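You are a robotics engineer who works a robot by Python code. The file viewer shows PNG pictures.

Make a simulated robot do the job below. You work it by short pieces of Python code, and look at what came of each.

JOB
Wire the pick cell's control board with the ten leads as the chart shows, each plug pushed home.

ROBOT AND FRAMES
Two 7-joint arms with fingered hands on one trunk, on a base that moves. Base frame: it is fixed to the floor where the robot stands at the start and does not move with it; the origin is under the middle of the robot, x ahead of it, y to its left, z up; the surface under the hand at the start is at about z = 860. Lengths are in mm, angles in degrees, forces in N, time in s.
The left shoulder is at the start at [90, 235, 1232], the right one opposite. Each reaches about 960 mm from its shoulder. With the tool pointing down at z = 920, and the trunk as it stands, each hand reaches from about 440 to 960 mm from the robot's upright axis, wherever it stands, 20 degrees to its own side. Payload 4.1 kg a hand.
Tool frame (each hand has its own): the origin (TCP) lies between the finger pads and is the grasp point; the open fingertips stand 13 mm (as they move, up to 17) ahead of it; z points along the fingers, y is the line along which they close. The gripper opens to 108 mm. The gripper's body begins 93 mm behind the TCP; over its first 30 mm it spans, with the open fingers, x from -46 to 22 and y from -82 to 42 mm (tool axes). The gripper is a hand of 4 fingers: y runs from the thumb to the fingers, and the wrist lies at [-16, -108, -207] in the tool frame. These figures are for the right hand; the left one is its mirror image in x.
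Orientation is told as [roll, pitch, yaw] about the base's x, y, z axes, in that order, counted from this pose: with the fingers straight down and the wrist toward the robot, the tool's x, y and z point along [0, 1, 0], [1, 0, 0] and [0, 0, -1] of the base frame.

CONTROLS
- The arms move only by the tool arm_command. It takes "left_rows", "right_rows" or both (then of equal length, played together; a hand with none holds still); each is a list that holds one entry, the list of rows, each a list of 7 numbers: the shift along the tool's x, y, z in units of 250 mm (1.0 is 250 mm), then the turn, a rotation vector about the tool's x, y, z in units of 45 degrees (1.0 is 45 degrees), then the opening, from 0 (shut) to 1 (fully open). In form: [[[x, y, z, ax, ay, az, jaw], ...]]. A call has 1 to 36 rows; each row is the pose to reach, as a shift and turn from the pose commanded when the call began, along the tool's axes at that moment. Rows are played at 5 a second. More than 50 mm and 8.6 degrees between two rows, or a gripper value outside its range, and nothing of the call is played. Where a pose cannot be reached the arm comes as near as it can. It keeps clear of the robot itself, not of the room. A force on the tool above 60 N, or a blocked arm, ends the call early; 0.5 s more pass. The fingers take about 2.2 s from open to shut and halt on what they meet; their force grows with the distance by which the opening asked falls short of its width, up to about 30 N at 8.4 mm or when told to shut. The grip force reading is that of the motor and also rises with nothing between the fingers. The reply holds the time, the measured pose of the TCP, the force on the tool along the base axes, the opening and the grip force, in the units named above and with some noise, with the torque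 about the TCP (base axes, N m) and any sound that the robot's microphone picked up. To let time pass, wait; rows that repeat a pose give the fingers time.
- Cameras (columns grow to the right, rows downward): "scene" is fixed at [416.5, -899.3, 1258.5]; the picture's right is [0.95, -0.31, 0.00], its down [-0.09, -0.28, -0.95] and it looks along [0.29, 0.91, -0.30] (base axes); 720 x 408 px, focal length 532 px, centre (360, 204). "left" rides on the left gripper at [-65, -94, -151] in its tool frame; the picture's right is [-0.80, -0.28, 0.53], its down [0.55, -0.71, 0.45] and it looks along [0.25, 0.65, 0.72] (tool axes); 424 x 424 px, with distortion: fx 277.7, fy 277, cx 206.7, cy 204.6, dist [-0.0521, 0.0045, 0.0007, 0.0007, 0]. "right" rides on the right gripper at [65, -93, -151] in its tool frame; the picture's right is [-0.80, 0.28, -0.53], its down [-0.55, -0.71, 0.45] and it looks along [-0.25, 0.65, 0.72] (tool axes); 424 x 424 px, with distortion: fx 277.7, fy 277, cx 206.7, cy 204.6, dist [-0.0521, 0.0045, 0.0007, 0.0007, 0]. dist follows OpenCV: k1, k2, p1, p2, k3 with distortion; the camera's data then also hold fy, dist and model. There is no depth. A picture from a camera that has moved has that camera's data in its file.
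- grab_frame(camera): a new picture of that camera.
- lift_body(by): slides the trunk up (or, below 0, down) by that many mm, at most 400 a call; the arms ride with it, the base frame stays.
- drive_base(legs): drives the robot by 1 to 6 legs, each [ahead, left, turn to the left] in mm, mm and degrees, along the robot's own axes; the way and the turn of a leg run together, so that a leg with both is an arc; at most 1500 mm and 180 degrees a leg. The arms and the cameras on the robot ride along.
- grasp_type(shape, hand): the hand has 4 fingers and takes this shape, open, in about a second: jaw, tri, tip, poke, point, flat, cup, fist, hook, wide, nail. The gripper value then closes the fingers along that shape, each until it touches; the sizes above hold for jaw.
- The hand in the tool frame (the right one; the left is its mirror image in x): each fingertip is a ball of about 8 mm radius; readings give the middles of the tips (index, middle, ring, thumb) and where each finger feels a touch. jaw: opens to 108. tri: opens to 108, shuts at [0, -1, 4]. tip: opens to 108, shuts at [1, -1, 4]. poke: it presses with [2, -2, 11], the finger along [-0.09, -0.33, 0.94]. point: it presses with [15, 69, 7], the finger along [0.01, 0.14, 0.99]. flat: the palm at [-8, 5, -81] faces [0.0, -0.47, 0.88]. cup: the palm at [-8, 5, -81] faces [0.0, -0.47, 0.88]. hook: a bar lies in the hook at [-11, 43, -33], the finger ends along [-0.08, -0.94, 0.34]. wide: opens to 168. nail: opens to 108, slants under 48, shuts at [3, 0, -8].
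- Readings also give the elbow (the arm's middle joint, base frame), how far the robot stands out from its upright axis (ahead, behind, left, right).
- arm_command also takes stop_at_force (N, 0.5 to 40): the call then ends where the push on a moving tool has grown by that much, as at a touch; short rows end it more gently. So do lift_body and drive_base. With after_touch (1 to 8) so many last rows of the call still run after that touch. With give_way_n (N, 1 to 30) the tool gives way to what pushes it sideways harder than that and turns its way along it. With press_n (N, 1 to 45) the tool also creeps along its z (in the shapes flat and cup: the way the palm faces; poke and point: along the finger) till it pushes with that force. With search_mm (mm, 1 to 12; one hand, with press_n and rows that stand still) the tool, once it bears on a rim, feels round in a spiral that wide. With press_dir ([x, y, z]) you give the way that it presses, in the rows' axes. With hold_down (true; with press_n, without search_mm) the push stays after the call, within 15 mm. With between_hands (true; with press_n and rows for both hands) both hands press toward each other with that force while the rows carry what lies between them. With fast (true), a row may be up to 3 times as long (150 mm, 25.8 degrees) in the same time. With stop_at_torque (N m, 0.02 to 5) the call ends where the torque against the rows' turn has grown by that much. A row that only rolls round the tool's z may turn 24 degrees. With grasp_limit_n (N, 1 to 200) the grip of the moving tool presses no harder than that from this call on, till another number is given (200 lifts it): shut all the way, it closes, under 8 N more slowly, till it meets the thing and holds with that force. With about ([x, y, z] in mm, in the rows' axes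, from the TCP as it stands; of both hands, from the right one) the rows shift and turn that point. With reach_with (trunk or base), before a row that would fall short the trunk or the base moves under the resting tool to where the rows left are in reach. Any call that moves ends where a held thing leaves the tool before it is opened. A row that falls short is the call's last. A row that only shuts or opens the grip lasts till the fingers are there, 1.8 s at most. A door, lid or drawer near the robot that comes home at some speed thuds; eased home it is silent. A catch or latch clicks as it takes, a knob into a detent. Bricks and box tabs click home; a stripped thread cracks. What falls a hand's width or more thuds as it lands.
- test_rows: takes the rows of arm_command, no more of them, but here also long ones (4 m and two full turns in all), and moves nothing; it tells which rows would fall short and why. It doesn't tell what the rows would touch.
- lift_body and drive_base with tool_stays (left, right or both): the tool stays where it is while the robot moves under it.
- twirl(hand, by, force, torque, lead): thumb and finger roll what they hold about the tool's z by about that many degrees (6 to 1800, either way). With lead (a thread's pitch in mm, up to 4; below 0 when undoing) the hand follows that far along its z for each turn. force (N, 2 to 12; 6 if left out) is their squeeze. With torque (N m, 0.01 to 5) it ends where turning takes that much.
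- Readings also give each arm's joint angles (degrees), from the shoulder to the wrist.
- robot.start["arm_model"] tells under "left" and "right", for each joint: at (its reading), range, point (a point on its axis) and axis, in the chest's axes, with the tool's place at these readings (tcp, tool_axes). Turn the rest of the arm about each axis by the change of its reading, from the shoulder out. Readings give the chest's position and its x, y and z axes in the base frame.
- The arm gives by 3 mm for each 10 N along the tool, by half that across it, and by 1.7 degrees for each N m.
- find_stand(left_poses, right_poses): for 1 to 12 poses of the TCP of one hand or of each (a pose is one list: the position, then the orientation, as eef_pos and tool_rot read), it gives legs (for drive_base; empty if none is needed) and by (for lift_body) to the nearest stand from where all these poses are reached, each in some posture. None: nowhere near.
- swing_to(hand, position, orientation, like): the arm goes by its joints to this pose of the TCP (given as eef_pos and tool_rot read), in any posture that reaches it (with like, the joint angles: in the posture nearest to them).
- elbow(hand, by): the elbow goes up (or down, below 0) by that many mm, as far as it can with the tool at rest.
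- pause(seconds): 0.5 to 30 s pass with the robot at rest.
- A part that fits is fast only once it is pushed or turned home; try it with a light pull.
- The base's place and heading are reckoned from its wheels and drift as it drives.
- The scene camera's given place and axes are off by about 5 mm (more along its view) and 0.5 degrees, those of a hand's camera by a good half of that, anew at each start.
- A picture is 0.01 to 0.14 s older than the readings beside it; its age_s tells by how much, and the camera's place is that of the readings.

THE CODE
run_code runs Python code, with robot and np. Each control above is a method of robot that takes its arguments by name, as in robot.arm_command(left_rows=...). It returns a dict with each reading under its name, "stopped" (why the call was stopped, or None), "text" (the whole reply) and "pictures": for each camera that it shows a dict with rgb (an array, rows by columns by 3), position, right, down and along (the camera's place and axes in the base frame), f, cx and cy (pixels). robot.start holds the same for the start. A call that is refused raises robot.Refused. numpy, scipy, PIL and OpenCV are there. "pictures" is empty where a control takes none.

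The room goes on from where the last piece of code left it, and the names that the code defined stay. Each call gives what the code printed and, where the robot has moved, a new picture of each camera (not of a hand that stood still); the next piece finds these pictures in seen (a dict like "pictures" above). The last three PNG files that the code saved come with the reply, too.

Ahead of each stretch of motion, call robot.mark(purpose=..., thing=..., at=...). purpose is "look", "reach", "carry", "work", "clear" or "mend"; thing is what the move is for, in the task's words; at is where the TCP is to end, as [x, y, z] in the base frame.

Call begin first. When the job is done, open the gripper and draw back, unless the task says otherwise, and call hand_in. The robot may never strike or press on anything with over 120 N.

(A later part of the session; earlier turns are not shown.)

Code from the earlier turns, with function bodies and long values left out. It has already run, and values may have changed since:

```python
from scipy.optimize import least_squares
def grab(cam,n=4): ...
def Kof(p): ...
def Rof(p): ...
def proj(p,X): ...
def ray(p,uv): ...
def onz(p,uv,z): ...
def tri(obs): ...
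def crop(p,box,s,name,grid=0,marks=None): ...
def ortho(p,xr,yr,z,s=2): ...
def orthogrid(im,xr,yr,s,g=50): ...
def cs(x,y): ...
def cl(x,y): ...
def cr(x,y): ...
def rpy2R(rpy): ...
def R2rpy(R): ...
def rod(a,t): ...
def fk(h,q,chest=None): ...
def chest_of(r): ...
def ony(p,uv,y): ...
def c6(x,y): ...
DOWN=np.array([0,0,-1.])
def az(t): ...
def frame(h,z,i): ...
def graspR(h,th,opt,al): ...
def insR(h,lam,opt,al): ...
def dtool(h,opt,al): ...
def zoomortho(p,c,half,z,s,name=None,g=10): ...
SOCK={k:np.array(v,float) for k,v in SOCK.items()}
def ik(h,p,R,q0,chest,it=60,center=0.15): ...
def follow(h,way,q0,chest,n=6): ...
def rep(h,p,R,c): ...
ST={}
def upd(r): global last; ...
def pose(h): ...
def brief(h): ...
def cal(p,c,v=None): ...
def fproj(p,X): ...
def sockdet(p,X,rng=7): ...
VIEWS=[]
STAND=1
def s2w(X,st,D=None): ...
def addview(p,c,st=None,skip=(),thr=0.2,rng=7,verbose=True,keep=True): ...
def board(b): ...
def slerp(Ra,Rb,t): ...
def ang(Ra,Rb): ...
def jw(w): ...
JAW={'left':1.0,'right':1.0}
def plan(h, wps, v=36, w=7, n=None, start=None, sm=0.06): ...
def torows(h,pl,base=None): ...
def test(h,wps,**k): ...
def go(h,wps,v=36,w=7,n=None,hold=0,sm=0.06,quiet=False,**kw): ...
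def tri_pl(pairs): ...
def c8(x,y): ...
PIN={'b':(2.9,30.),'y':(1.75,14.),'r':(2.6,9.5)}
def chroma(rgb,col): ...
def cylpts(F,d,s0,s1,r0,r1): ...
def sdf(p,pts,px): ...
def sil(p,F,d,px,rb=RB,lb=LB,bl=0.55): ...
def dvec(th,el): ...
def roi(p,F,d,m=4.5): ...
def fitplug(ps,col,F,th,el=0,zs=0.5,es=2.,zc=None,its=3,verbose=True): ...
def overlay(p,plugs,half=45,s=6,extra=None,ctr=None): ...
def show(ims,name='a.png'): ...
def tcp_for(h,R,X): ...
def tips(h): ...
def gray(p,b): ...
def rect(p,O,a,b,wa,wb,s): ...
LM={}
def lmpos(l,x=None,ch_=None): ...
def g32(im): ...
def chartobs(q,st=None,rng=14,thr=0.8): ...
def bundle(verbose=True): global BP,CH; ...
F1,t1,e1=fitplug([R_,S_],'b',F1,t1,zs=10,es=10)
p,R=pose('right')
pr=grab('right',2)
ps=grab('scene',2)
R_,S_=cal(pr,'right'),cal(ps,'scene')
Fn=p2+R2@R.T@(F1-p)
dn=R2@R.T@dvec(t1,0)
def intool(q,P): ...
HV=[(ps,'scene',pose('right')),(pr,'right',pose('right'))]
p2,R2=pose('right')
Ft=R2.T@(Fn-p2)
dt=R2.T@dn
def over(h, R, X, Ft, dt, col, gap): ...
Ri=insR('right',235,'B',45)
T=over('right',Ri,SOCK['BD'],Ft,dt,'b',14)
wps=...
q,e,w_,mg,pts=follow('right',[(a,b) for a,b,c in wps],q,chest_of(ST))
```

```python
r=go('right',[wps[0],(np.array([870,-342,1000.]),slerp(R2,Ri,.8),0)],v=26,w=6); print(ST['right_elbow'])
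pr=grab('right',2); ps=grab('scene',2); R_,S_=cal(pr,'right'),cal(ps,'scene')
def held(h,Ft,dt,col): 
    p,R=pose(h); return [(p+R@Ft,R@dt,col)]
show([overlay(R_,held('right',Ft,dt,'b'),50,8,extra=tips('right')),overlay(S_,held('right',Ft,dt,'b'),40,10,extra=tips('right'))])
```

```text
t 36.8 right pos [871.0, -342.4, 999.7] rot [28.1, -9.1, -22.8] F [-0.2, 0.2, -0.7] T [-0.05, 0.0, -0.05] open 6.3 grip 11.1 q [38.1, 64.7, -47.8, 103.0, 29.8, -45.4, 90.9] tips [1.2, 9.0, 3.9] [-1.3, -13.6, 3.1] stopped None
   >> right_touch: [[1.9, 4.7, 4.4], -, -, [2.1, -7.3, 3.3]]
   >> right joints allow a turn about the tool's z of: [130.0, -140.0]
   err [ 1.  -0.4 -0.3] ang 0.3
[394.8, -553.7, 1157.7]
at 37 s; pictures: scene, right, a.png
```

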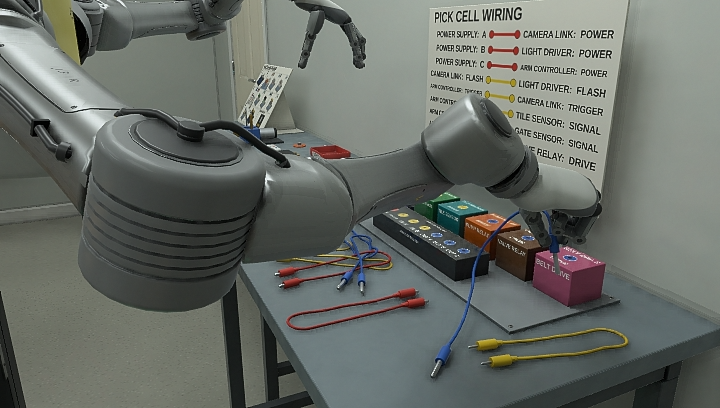

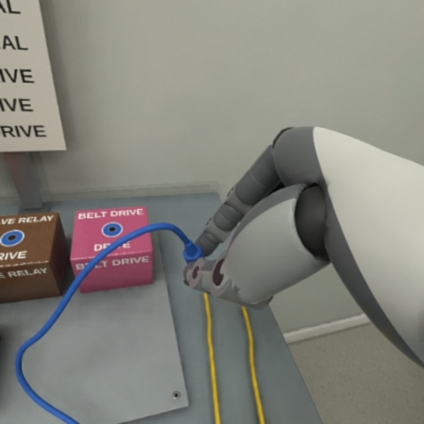

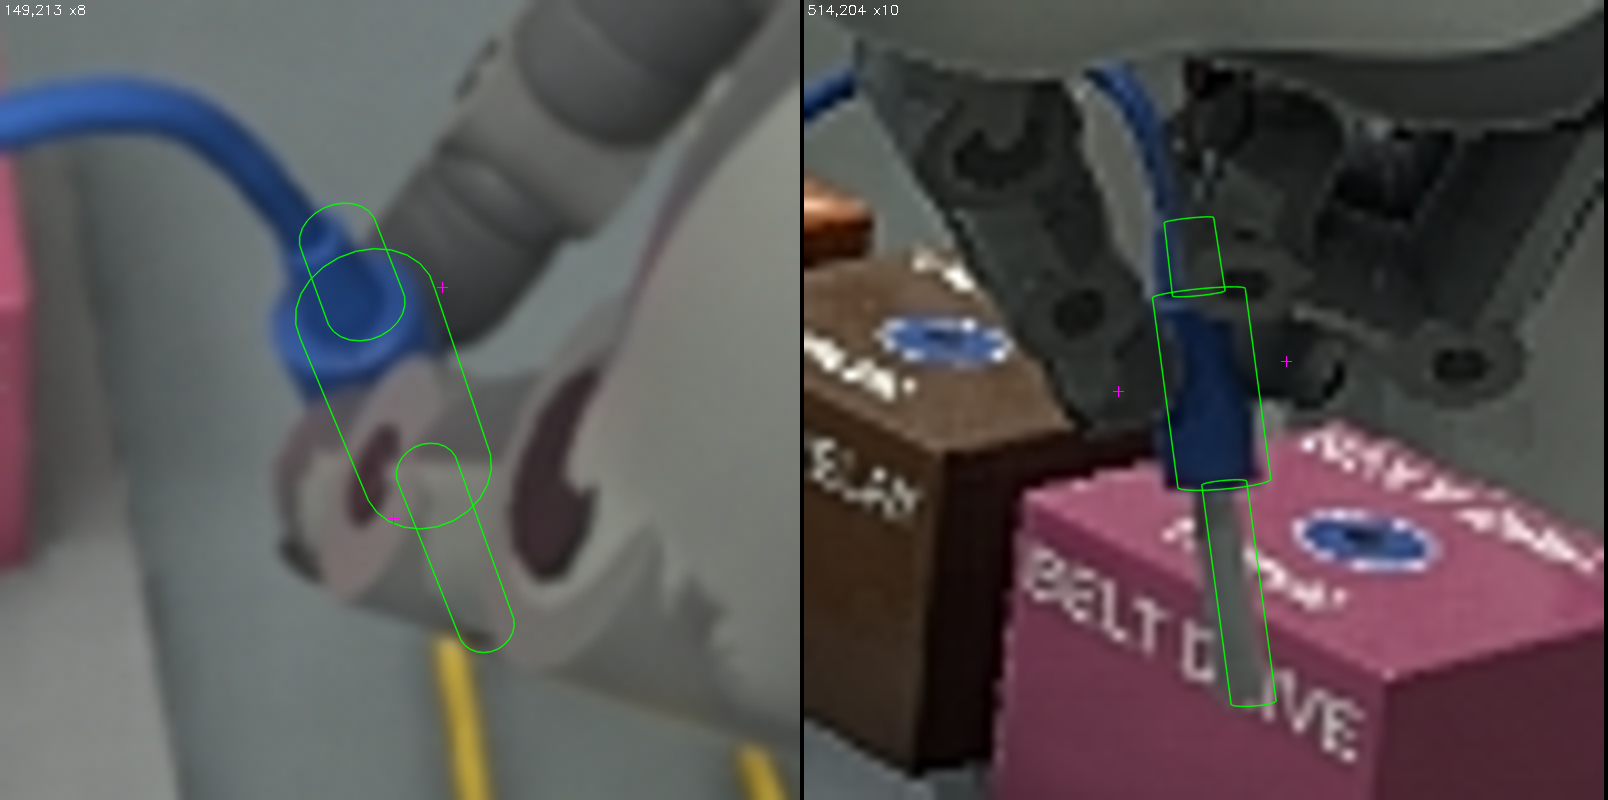

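```python
def addfull(p,c,sg=1,**k):
    n=len(VIEWS); o=addview(p,c,**k); co=chartobs(cal(p,c),STAND)
    if len(VIEWS)==n:
        if len(co)<2: return
        VIEWS.append(dict(cam=c,p=p,stand=STAND,obs={}))
    VIEWS[-1]['obs'].update(co); VIEWS[-1]['sg']=sg; print('chart pts',len(co))
addfull(HV[1][0],'right'); addfull(pr,'right')
bundle()
print({k:l['x'] for k,l in LM.items() if l['kind']=='free'},SOCK['BD'])
R_,S_=cal(pr,'right'),cal(ps,'scene')
show([overlay(R_,held('right',Ft,dt,'b'),50,8,extra=tips('right')),overlay(S_,held('right',Ft,dt,'b'),40,10,extra=tips('right'))])
```

```text
right 
chart pts 6
right BD(1.2,-1.2|0.02)
chart pts 0
board [  7.58 817.35 922.69 907.84 927.84  42.05] sd [0.15 1.83 1.94 1.27 1.26 0.14] chart [   7.56 1030.96]
scene [ 0.35  0.34  0.14  0.45 -5.1  -1.95] sd [0.06 0.14 0.08 2.57 1.45 2.35]
left [ 0.23 -0.05 -0.1   1.   -1.78  1.72] sd [0.13 0.12 0.12 2.19 1.54 1.9 ]
right [ 0.2  -0.23 -0.08 -0.38  1.96 -4.42] sd [0.12 0.08 0.1  0.84 1.08 2.03]
drift {0: array([ 0.35, -0.63,  0.03]), 1: array([0., 0., 0.])} rms [0.06 0.04 0.04 0.08 0.1  0.09 0.08 0.03 0.03]
dv max [(0.02, 0.1), (0.02, 0.1), (0.11, 0.4), (0.14, 0.4), (0.05, 0.4), (0.05, 0.5), (0.02, 0.1), (0.03, 0.2)]
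{'b31': array([ 664.9, -316.6,  868.7]), 'b32': array([ 640.9, -335. ,  868.5]), 'r31': array([ 720.5, -191.4,  868.1]), 'r32': array([ 720.9, -225.1,  868.2]), 'y41': array([ 766.6, -359.7,  868. ]), 'y42': array([ 764.2, -397.5,  868. ])} [ 965.9 -263.6  927.8]
at 37 s; pictures: a.png
```

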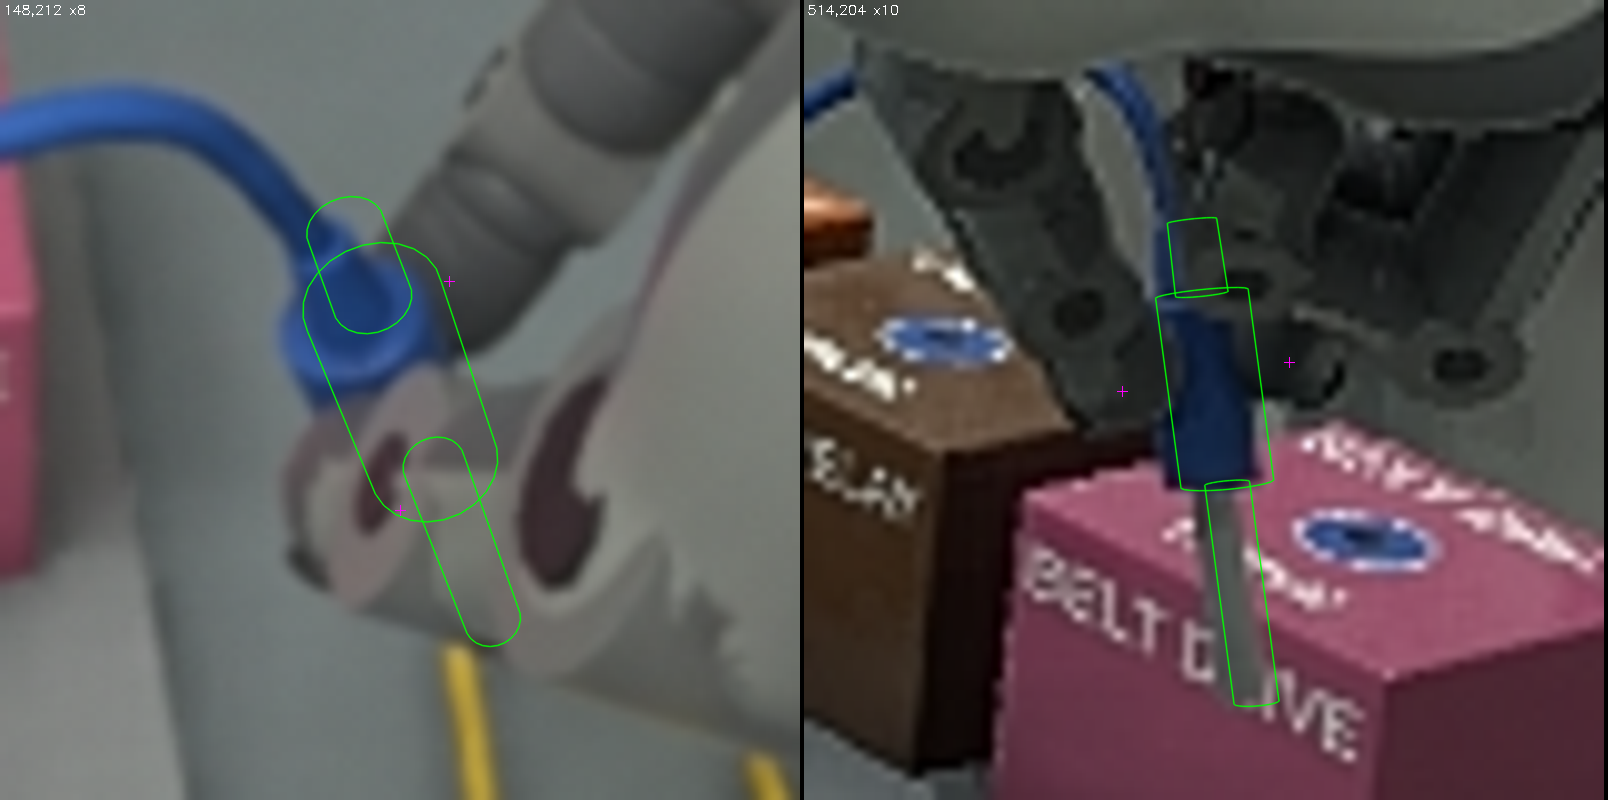

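```python
ZT=862.
T=over('right',Ri,SOCK['BD'],Ft,dt,'b',8)
r=go('right',[(T+[-15,-12,14],Ri,0),(T,Ri,0)],v=22,w=5,hold=1); print(ST['right_elbow'])
pr=grab('right',3); ps=grab('scene',4); R_,S_=cal(pr,'right'),cal(ps,'scene')
show([overlay(R_,held('right',Ft,dt,'b'),35,12,extra=[SOCK['BD']]),overlay(S_,held('right',Ft,dt,'b'),30,14,extra=[SOCK['BD']],ctr=SOCK['BD']+[0,0,30])])
```

```text
t 39.2 right pos [962.8, -267.2, 981.9] rot [44.9, -0.4, -34.7] F [-0.6, -0.5, 0.4] T [0.02, -0.04, 0.01] open 6.4 grip 11.0 q [42.7, 45.5, -43.2, 84.6, 27.1, -43.8, 101.1] tips [1.7, 10.1, 5.0] [0.1, -11.9, 2.3] stopped None
   >> right_touch: [[3.2, 4.9, 5.4], -, -, [1.5, -6.9, 4.4]]
   >> right joints allow a turn about the tool's z of: [100.0, -100.0]
   err [-0.2  1.1 -1.4] ang 0.5
[466.3, -460.9, 1093.1]
at 39 s; pictures: scene, right, a.png
```

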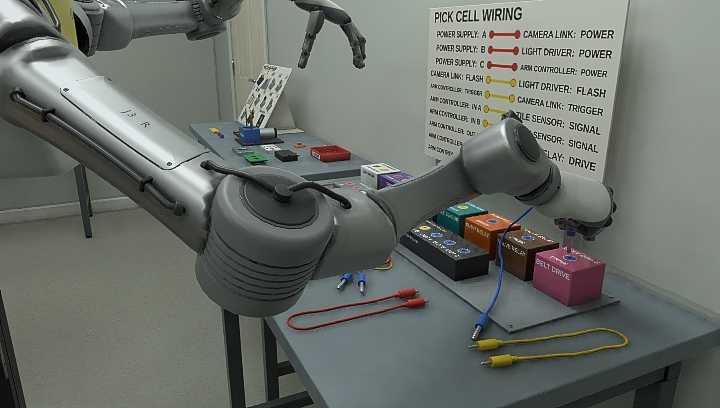

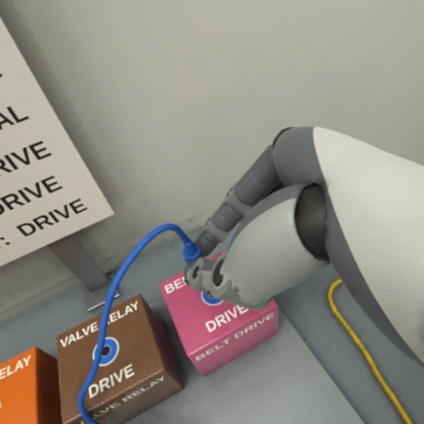

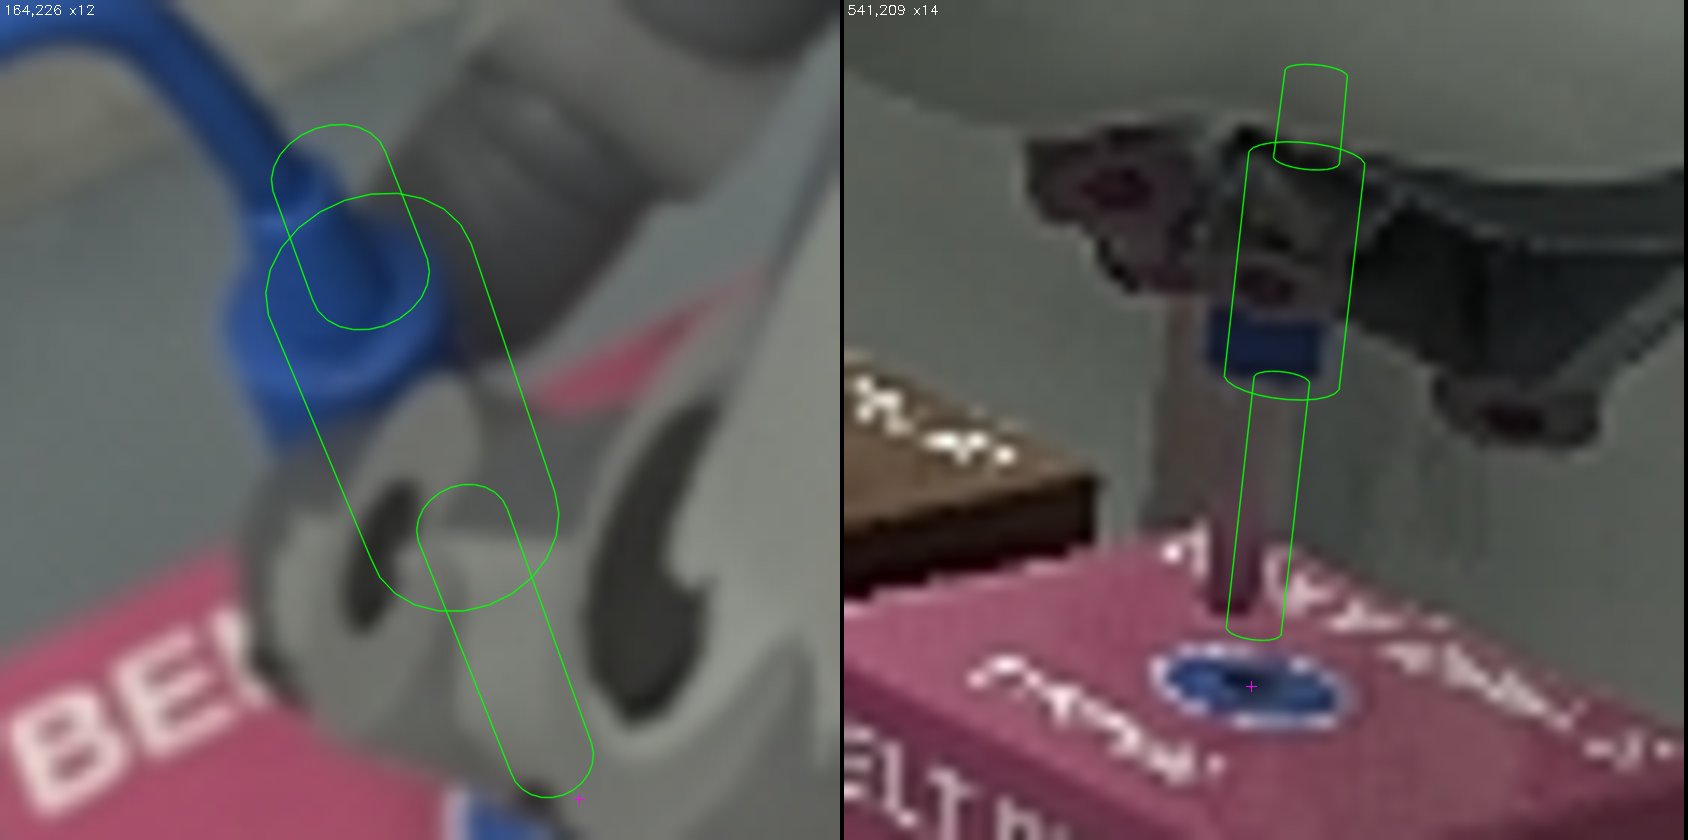

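```python
addfull(pr,'right'); bundle(); R_,S_=cal(pr,'right'),cal(ps,'scene')
def px(x0,y0,s,x,y,off=0): return np.array([x0+(x-off)/s-.5,y0+y/s-.5])
def solve_held(h,obs,Ft,dt,pinch=None,sd=6.,sp=1.2):
    # obs: (picture, tool pose, s along axis, uv, sigma px)
    a=np.cross(dt,[0,1,0]); a/=np.linalg.norm(a); b=np.cross(dt,a)
    def un(x):
        d=dt+a*np.radians(x[3])+b*np.radians(x[4]); return x[:3],d/np.linalg.norm(d)
    def res(x):
        F,d=un(x); o=[(fproj(q,P[0]+P[1]@(F+d*s))[0]-uv)/sg for q,P,s,uv,sg in obs]
        o.append(x[3:]/sd); o.append((F-Ft)/6)
        if pinch is not None: o.append(np.cross(pinch-F,d)/sp)
        return np.concatenate(o)
    s=least_squares(res,np.r_[Ft,0,0]); F,d=un(s.x); cov=np.linalg.inv(s.jac.T@s.jac)
    print('F',F,'d',d*100,'dang',s.x[3:],'sd',np.sqrt(np.diag(cov)),'res',s.fun); return F,d
P=pose('right')
obs=[(R_,P,-26,px(164,226,12,336,310),.5),(R_,P,-36,px(164,226,12,290,205),.8),(S_,P,0,px(541,209,14,1265,368,844),.4),(S_,P,30,px(541,209,14,1230,605,844),.4)]
F_,d_=solve_held('right',obs,Ft,dt); F_,d_=solve_held('right',obs,Ft,dt,pinch=np.array([2,-1.1,4.4]))
print(P[1]@d_*100, P[0]+P[1]@(F_+30*d_)-SOCK['BD'])
show([overlay(R_,held('right',F_,d_,'b'),35,12,extra=[SOCK['BD']]),overlay(S_,held('right',F_,d_,'b'),30,14,extra=[SOCK['BD']],ctr=SOCK['BD']+[0,0,30])])
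```

```text
right 
board [  7.58 817.35 922.69 907.84 927.84  42.05] sd [0.15 1.83 1.94 1.27 1.26 0.14] chart [   7.56 1030.96]
scene [ 0.35  0.34  0.14  0.45 -5.1  -1.95] sd [0.06 0.14 0.08 2.57 1.45 2.35]
left [ 0.23 -0.05 -0.1   1.   -1.78  1.72] sd [0.13 0.12 0.12 2.19 1.54 1.9 ]
right [ 0.2  -0.23 -0.08 -0.38  1.96 -4.42] sd [0.12 0.08 0.1  0.84 1.08 2.03]
drift {0: array([ 0.35, -0.63,  0.03]), 1: array([0., 0., 0.])} rms [0.06 0.04 0.04 0.08 0.1  0.09 0.08 0.03 0.03]
dv max [(0.02, 0.1), (0.02, 0.1), (0.11, 0.4), (0.14, 0.4), (0.05, 0.4), (0.05, 0.5), (0.02, 0.1), (0.03, 0.2)]
F [-6.3 -2.9 17.8] d [-66.5   2.   74.7] dang [-3.1 -0.6] sd [0.6 0.5 1.6 2.1 0.8] res [-0.6 -0.3  0.9 -0.1 -1.1 -0.4  0.6  0.8 -0.5 -0.1  0.4 -0.4  0.3]
F [-6.7 -3.  16.7] d [-68.3   2.3  73. ] dang [-1.7 -0.8] sd [0.5 0.4 1.2 1.8 0.7] res [-0.  -0.5  0.8 -0.3 -1.2 -0.5  0.8  1.2 -0.3 -0.1  0.3 -0.4  0.1  1.4  1.7  1.3]
[  4.3   0.9 -99.9] [-0.2  4.1  7.5]
at 39 s; pictures: a.png
```

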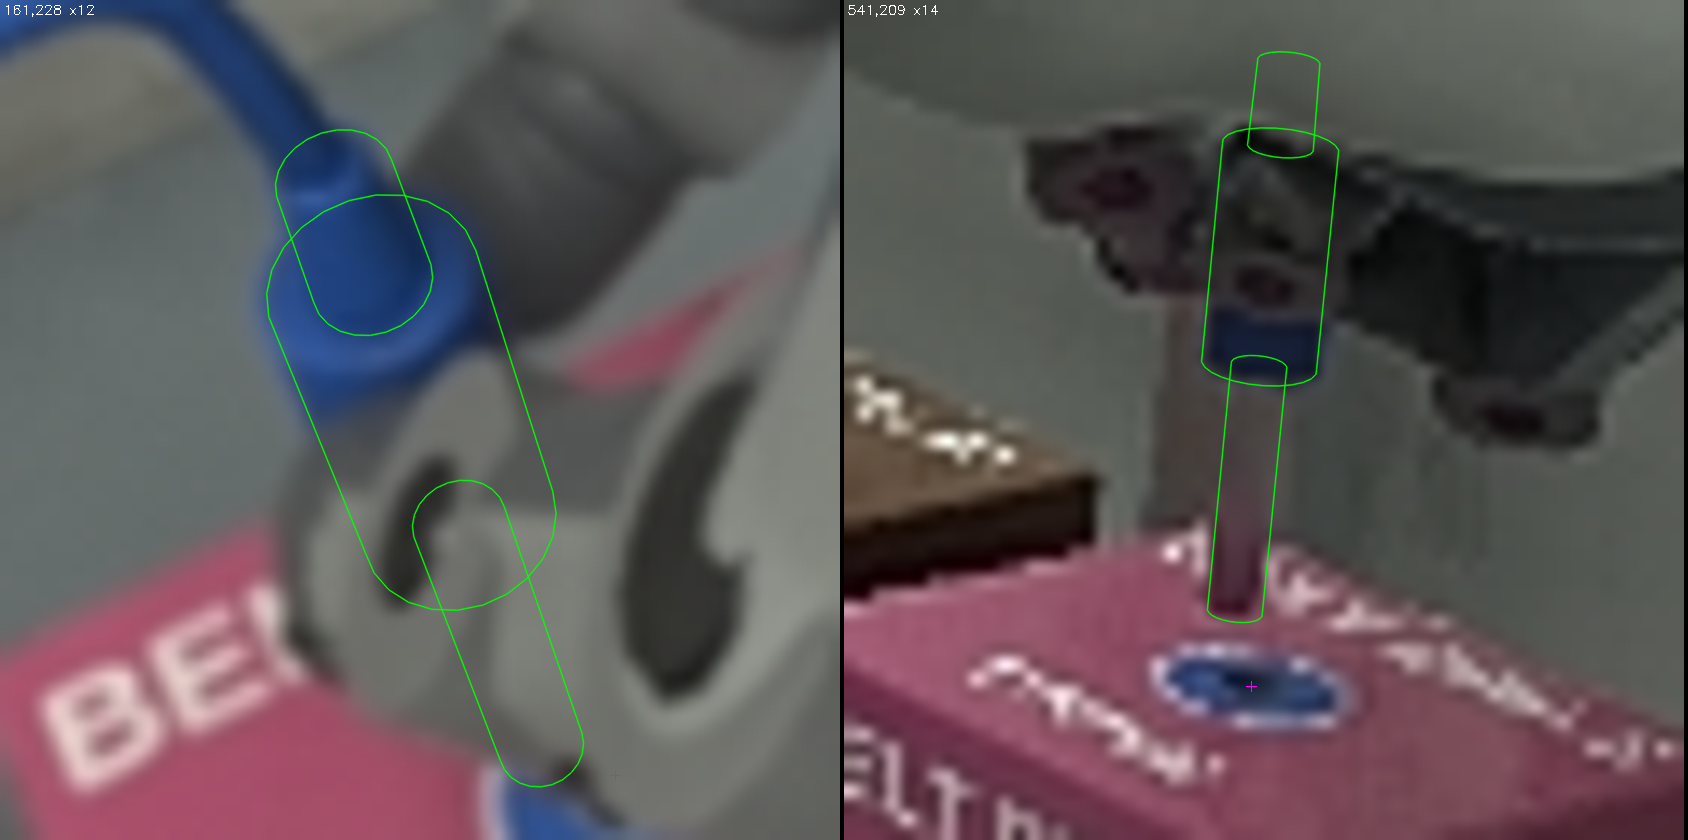

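```python
def upright(R,dt):
    d=R@dt; ax=np.cross(d,DOWN); s=np.linalg.norm(ax)
    return R if s<1e-9 else rod(ax/s,np.arcsin(min(1,s)))@R
Ft,dt=F_,d_
Ru=upright(pose('right')[1],dt)
robot.mark(purpose='work',thing='push blue plug into BELT DRIVE: DRIVE',at=list(over('right',Ru,SOCK['BD'],Ft,dt,'b',-30)))
pl=[(over('right',Ru,SOCK['BD'],Ft,dt,'b',g),Ru,0) for g in [6,4.5,3,1.5,0,-1.5,-3,-4.5,-6,-8,-10]]
r=upd(robot.arm_command(right_rows=[torows('right',pl)],stop_at_force=3)); brief('right')
def tipnow(h,col): 
    p,R=pose(h); return p+R@(Ft+dt*PIN[col][1])
print(tipnow('right','b')-SOCK['BD'])
pr=grab('right',2); ps=grab('scene',4); R_,S_=cal(pr,'right'),cal(ps,'scene')
show([overlay(R_,held('right',Ft,dt,'b'),35,12,extra=[SOCK['BD']]),overlay(S_,held('right',Ft,dt,'b'),30,14,extra=[SOCK['BD']],ctr=SOCK['BD']+[0,0,30])])
```

```text
t 41.7 right pos [965.4, -270.1, 966.1] rot [43.2, 1.5, -34.7] F [-0.7, -0.2, 1.0] T [-0.01, -0.04, 0.0] open 7.1 grip 10.7 q [44.0, 45.5, -45.4, 82.2, 30.0, -43.6, 100.0] tips [1.7, 10.1, 5.0] [0.1, -11.9, 2.3] stopped None
   >> right_touch: [[2.9, 5.5, 5.5], -, -, [1.8, -7.3, 4.0]]
   >> right joints allow a turn about the tool's z of: [90.0, -90.0]
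[ 0.4  1.  -8.4]
at 42 s; pictures: scene, right, a.png
```

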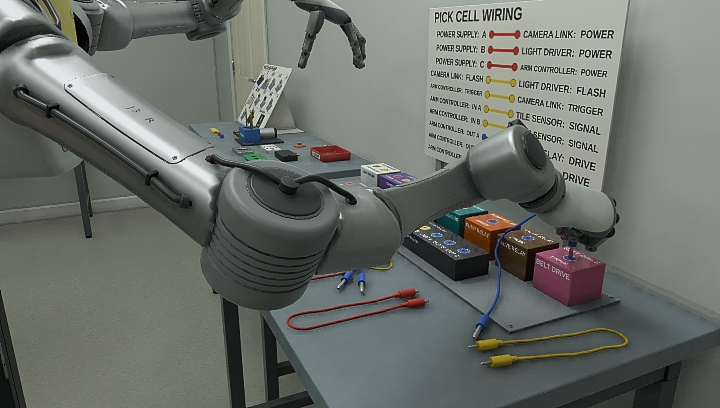

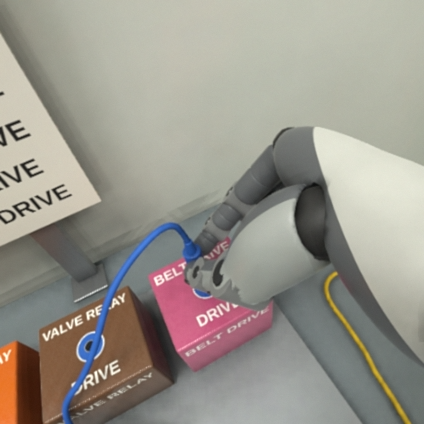

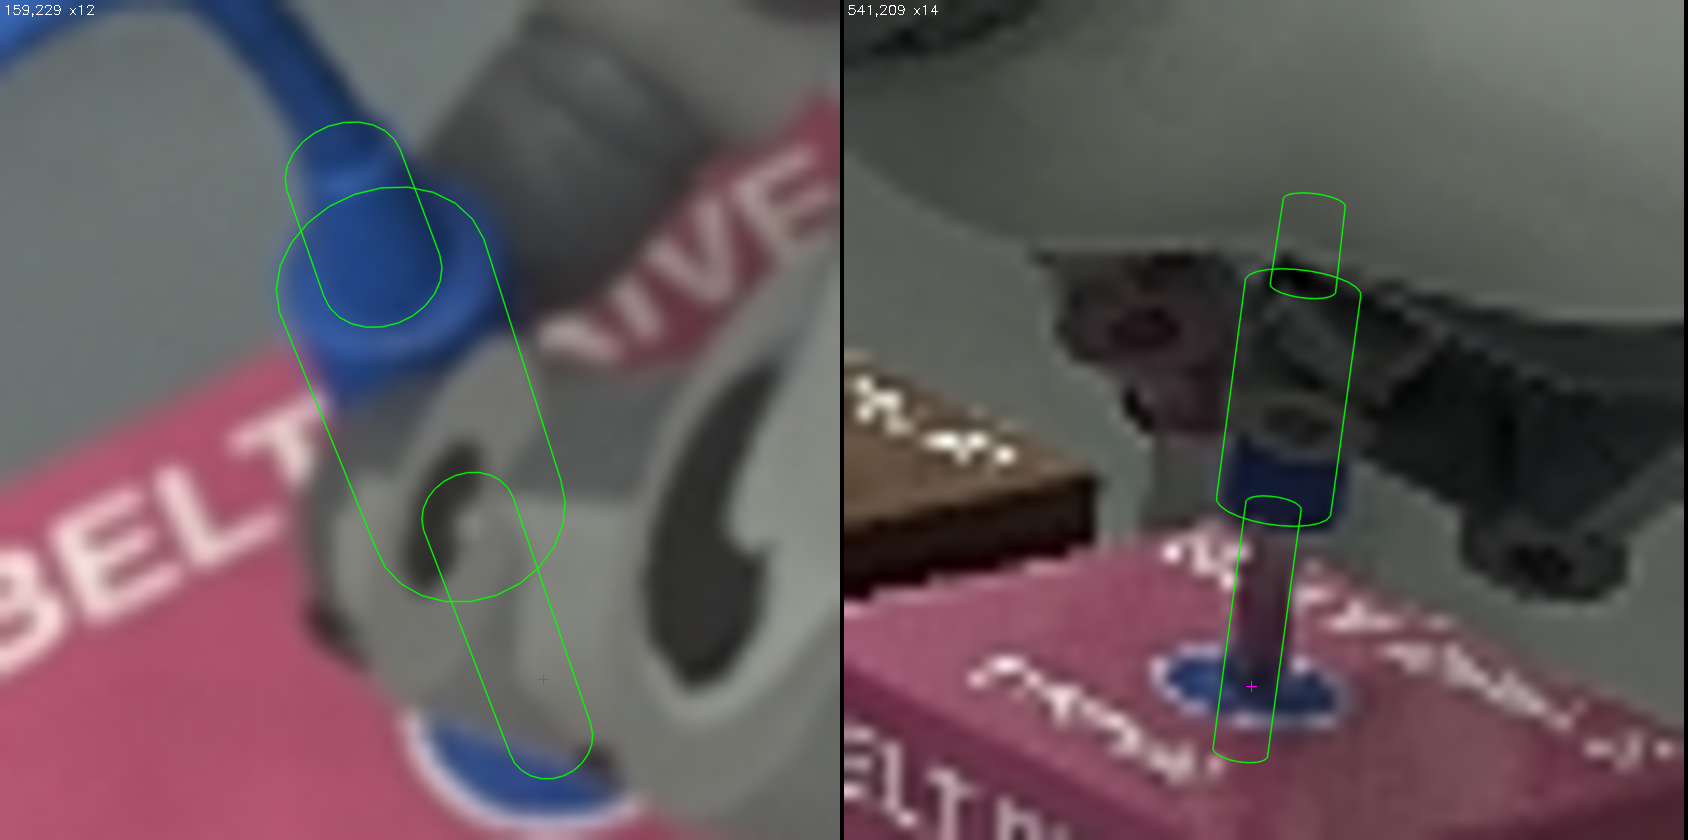

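```python
p,R=pose('right'); sh=np.array([-0.6,0.5,0])
pl=[(p+sh+[0,0,-g],R,0) for g in [3,6,9,12,14,16,18,19.5,21,22.5,24,25.5,27]]
r=upd(robot.arm_command(right_rows=[torows('right',pl)],stop_at_force=10)); brief('right')
print(tipnow('right','b')-SOCK['BD'])
pr=grab('right',2); ps=grab('scene',4); R_,S_=cal(pr,'right'),cal(ps,'scene')
show([overlay(R_,held('right',Ft,dt,'b'),35,12,extra=[SOCK['BD']]),overlay(S_,held('right',Ft,dt,'b'),30,14,extra=[SOCK['BD']],ctr=SOCK['BD']+[0,0,30])])
```

```text
t 43.4 right pos [962.5, -275.8, 958.9] rot [43.1, 1.6, -35.0] F [-3.8, -5.8, -0.6] T [-0.01, 0.03, 0.02] open 3.7 grip 5.2 q [43.3, 45.4, -45.1, 81.9, 29.6, -43.2, 99.8] tips [4.9, 3.9, 2.9] [0.8, -7.2, 2.1] stopped stopped in row 5 (right hand): the force on the tool changed by as much as was asked; the commanded pose now lies on the row's line, as far along as the tool got
   >> right joints allow a turn about the tool's z of: [90.0, -90.0]
   >> stopped in row 5 (right hand): the force on the tool changed by as much as was asked; the commanded pose now lies on the row's line, as far along as the tool got
[ -2.6  -4.8 -15.6]
at 43 s; pictures: scene, right, a.png
```

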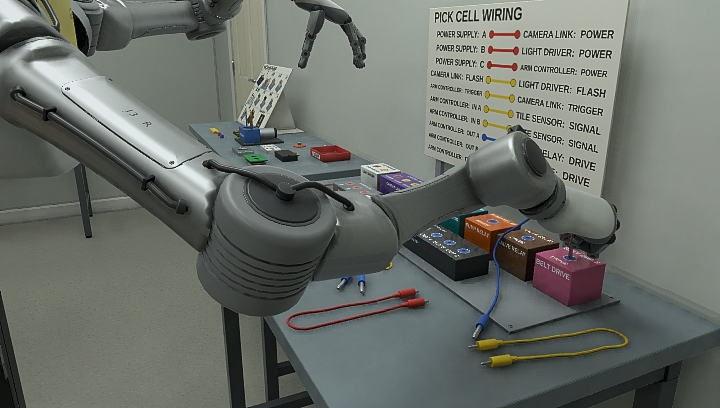

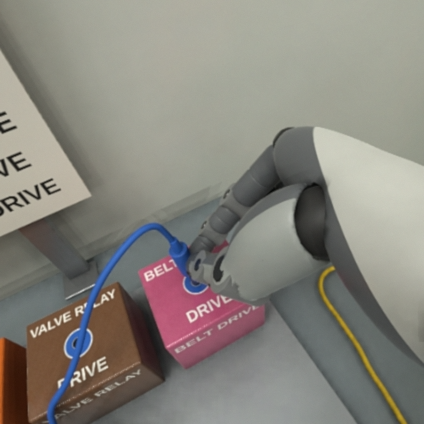

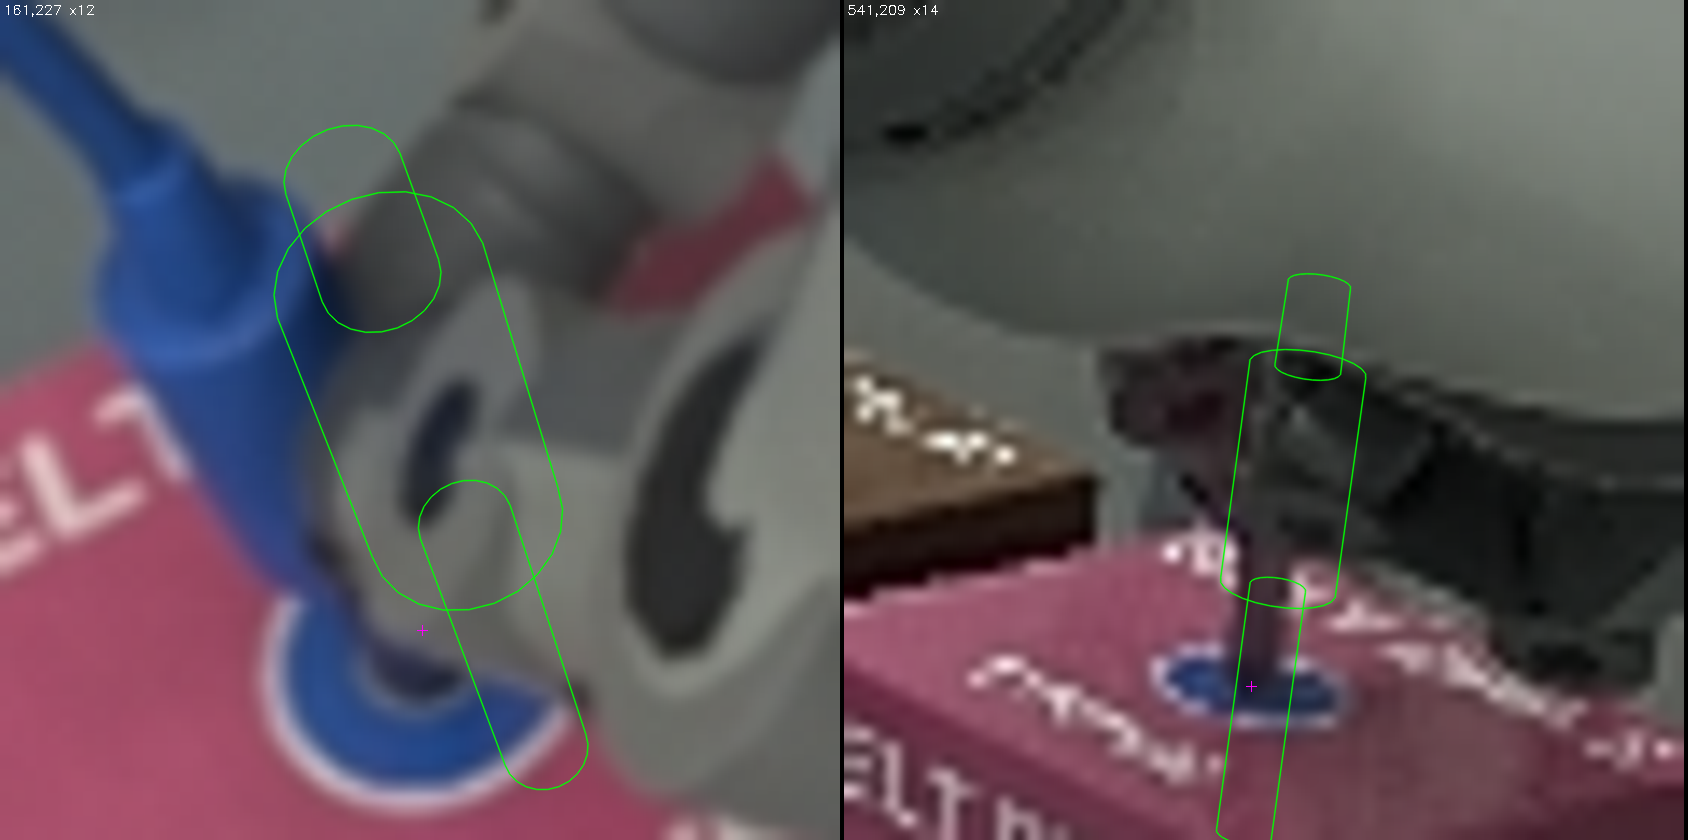

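```python
p,R=pose('right')
robot.mark(purpose='mend',thing='blue plug standing in BELT DRIVE: grip it deeper',at=list(SOCK['BD']+[0,0,38]))
r=go('right',[(p+[0,0,3],R,jw(21))],n=3,hold=1)
pr=grab('right',2); ps=grab('scene',4); R_,S_=cal(pr,'right'),cal(ps,'scene')
def insock(k,gap,col): return [(SOCK[k]+[0,0,gap],DOWN.copy(),col)]
show([overlay(R_,insock('BD',19,'b'),35,12,extra=[SOCK['BD'],*tips('right')]),overlay(S_,insock('BD',19,'b'),30,14,extra=[SOCK['BD'],*tips('right')],ctr=SOCK['BD']+[0,0,30])])
```

```text
t 46.3 right pos [963.7, -270.2, 962.8] rot [43.1, 1.5, -34.8] F [-0.5, 0.9, -0.4] T [-0.02, 0.01, -0.02] open 22.5 grip 0.1 q [43.5, 45.1, -44.9, 82.2, 29.5, -43.9, 99.9] tips [0.5, 17.5, 3.5] [-0.9, -19.8, 3.0] stopped None
   >> right joints allow a turn about the tool's z of: [90.0, -90.0]
   err [1.2 5.6 0.9] ang 0.2
at 46 s; pictures: scene, right, a.png
```

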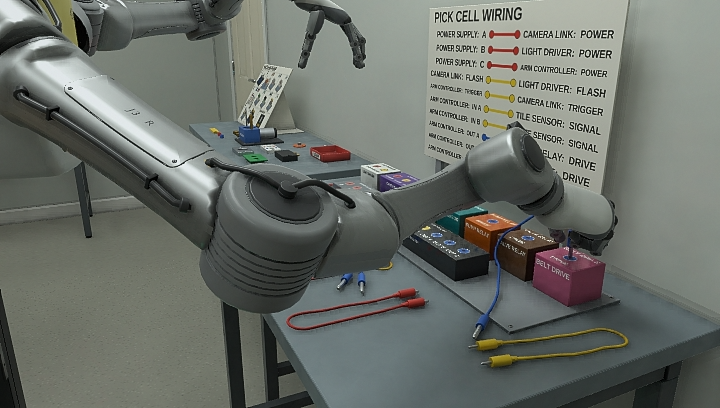

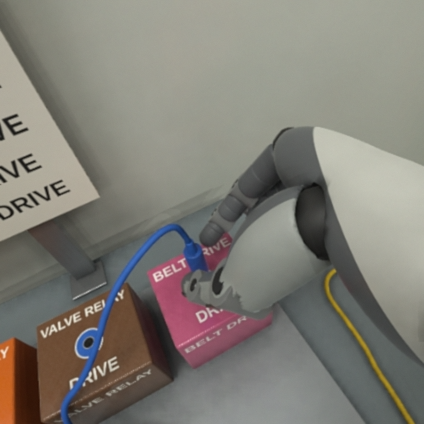

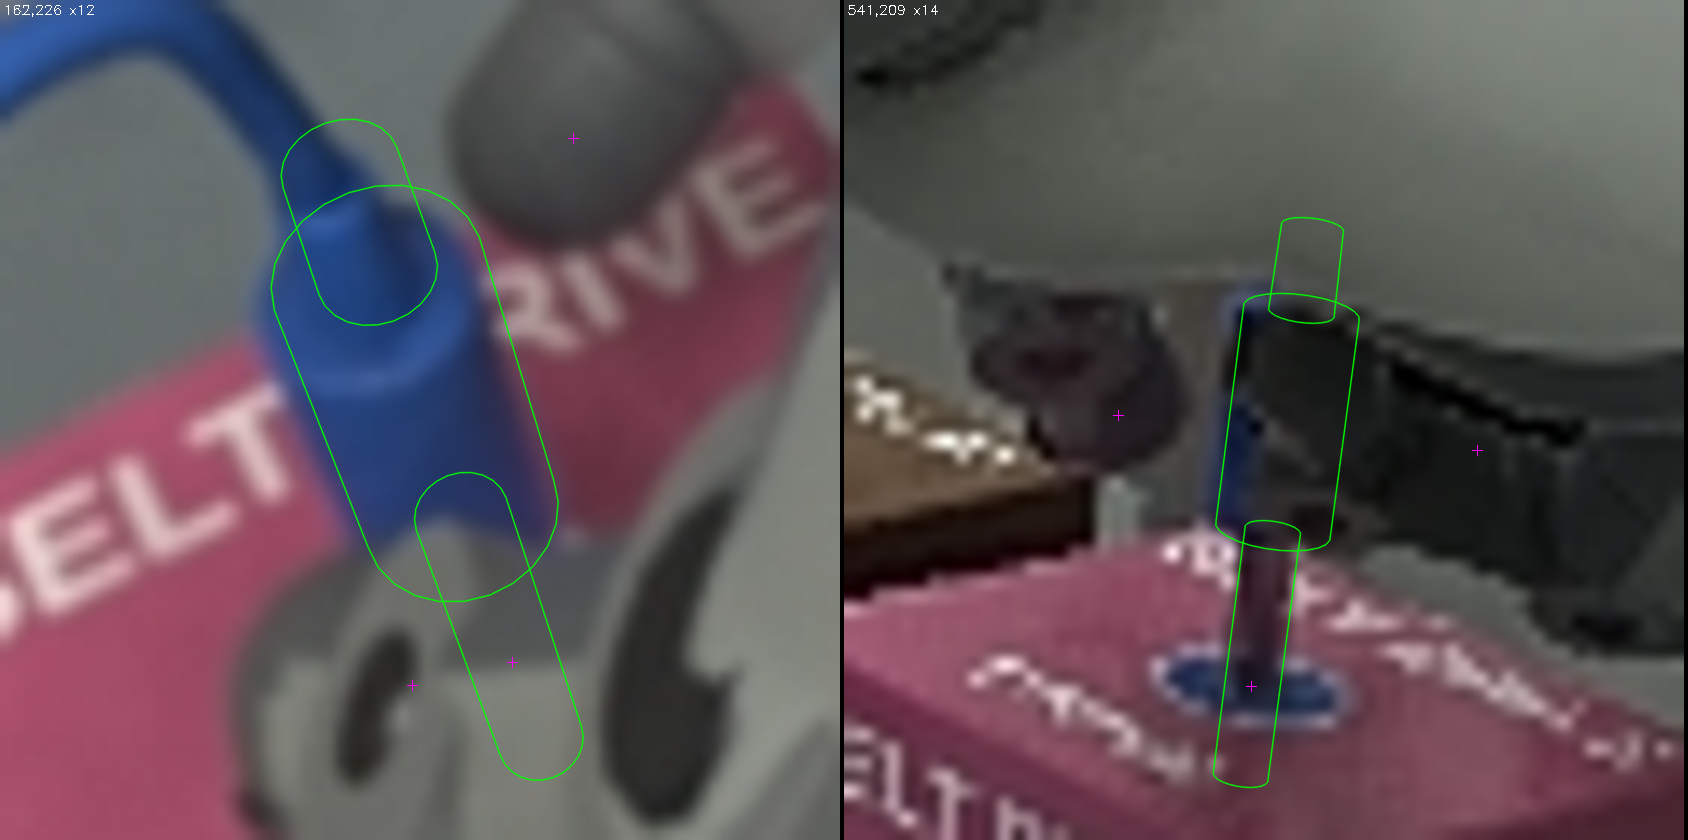

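```python
p,R=pose('right'); PD=np.array([0.,-1.3,1.5])
X=SOCK['BD']+[-0.7,0.9,19+17.5]; T=X-R@PD; print(T-p)
pl=[(p+(T-p)*t,R,jw(21)) for t in [.5,1,1]]+[(T,R,0)]*2
r=upd(robot.arm_command(right_rows=[torows('right',pl)],grasp_limit_n=30)); JAW['right']=0; brief('right')
pr=grab('right',2); ps=grab('scene',4); R_,S_=cal(pr,'right'),cal(ps,'scene')
show([overlay(R_,insock('BD',19,'b'),35,12,extra=[SOCK['BD'],*tips('right')]),overlay(S_,insock('BD',19,'b'),30,14,extra=[SOCK['BD'],*tips('right')],ctr=SOCK['BD']+[0,0,30])])
```

```text
[2.  5.9 2.6]
t 48.3 right pos [967.4, -265.6, 965.1] rot [43.1, 1.5, -34.8] F [0.9, 0.7, 0.3] T [0.0, 0.01, 0.01] open 8.3 grip 30.1 q [44.0, 44.6, -44.9, 82.1, 29.3, -44.4, 100.0] tips [0.4, 10.7, 4.2] [0.9, -10.0, 2.6] stopped None
   >> right_touch: [[-0.2, 8.2, 3.6], -, -, [0.2, -4.7, 1.8]]
   >> right joints allow a turn about the tool's z of: [90.0, -90.0]
at 48 s; pictures: scene, right, a.png
```

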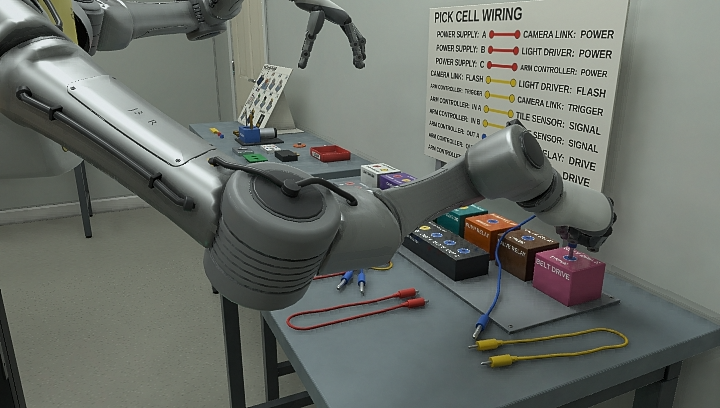

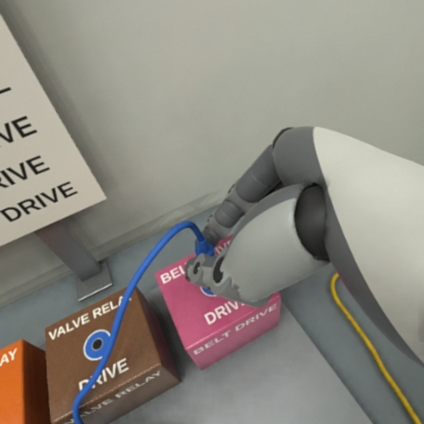

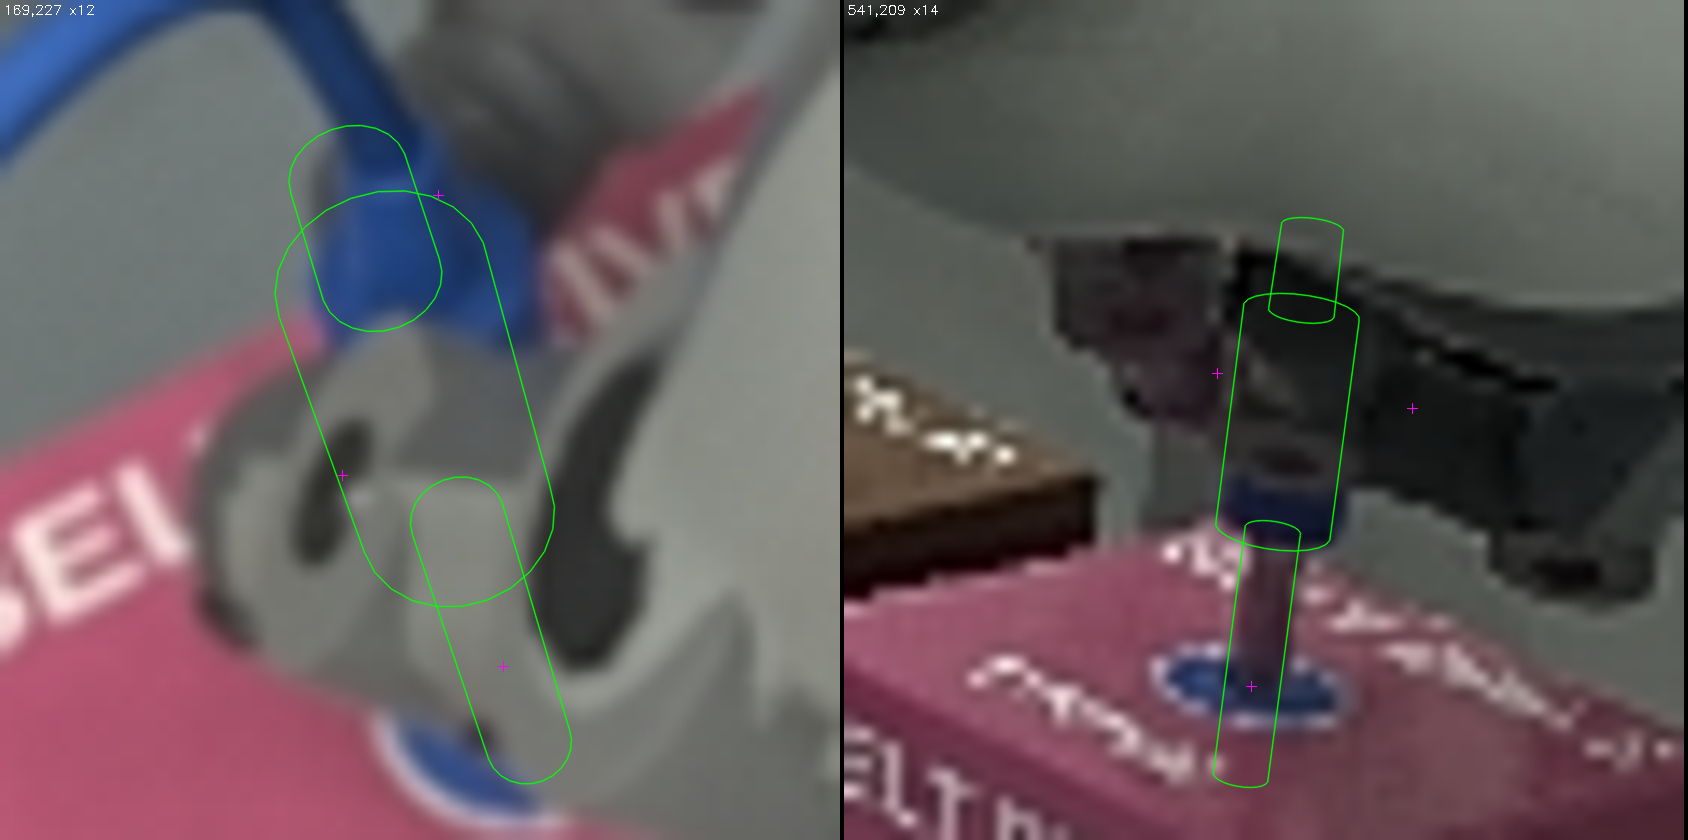

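```python
p,R=pose('right'); sh=np.array([-1.2,1.7,0])
robot.mark(purpose='work',thing='push blue plug home in BELT DRIVE: DRIVE',at=list(p+sh+[0,0,-19]))
pl=[(p+sh+[0,0,-g],R,0) for g in [0,1.5,3,4.5,6,7.5,9,10.5,12]]
r=upd(robot.arm_command(right_rows=[torows('right',pl)],stop_at_force=10)); brief('right')
pr=grab('right',2); ps=grab('scene',4); R_,S_=cal(pr,'right'),cal(ps,'scene'); g=19+pose('right')[0][2]-p[2]; print(g)
show([overlay(R_,insock('BD',g,'b'),35,12,extra=[SOCK['BD'],*tips('right')]),overlay(S_,insock('BD',g,'b'),30,14,extra=[SOCK['BD'],*tips('right')],ctr=SOCK['BD']+[0,0,30])])
```

```text
t 50.6 right pos [965.7, -263.6, 956.7] rot [43.2, 1.2, -35.0] F [3.0, -0.6, 6.4] T [-0.02, -0.08, -0.01] open 8.4 grip 29.8 q [43.3, 43.8, -44.8, 81.3, 28.1, -43.5, 100.1] tips [0.4, 10.7, 4.2] [1.2, -9.8, 1.7] stopped None
   >> right_touch: [[0.4, 7.3, 3.5], -, -, [0.2, -4.6, 1.3]]
   >> right joints allow a turn about the tool's z of: [90.0, -90.0]
10.600000000000023
at 51 s; pictures: scene, right, a.png
```

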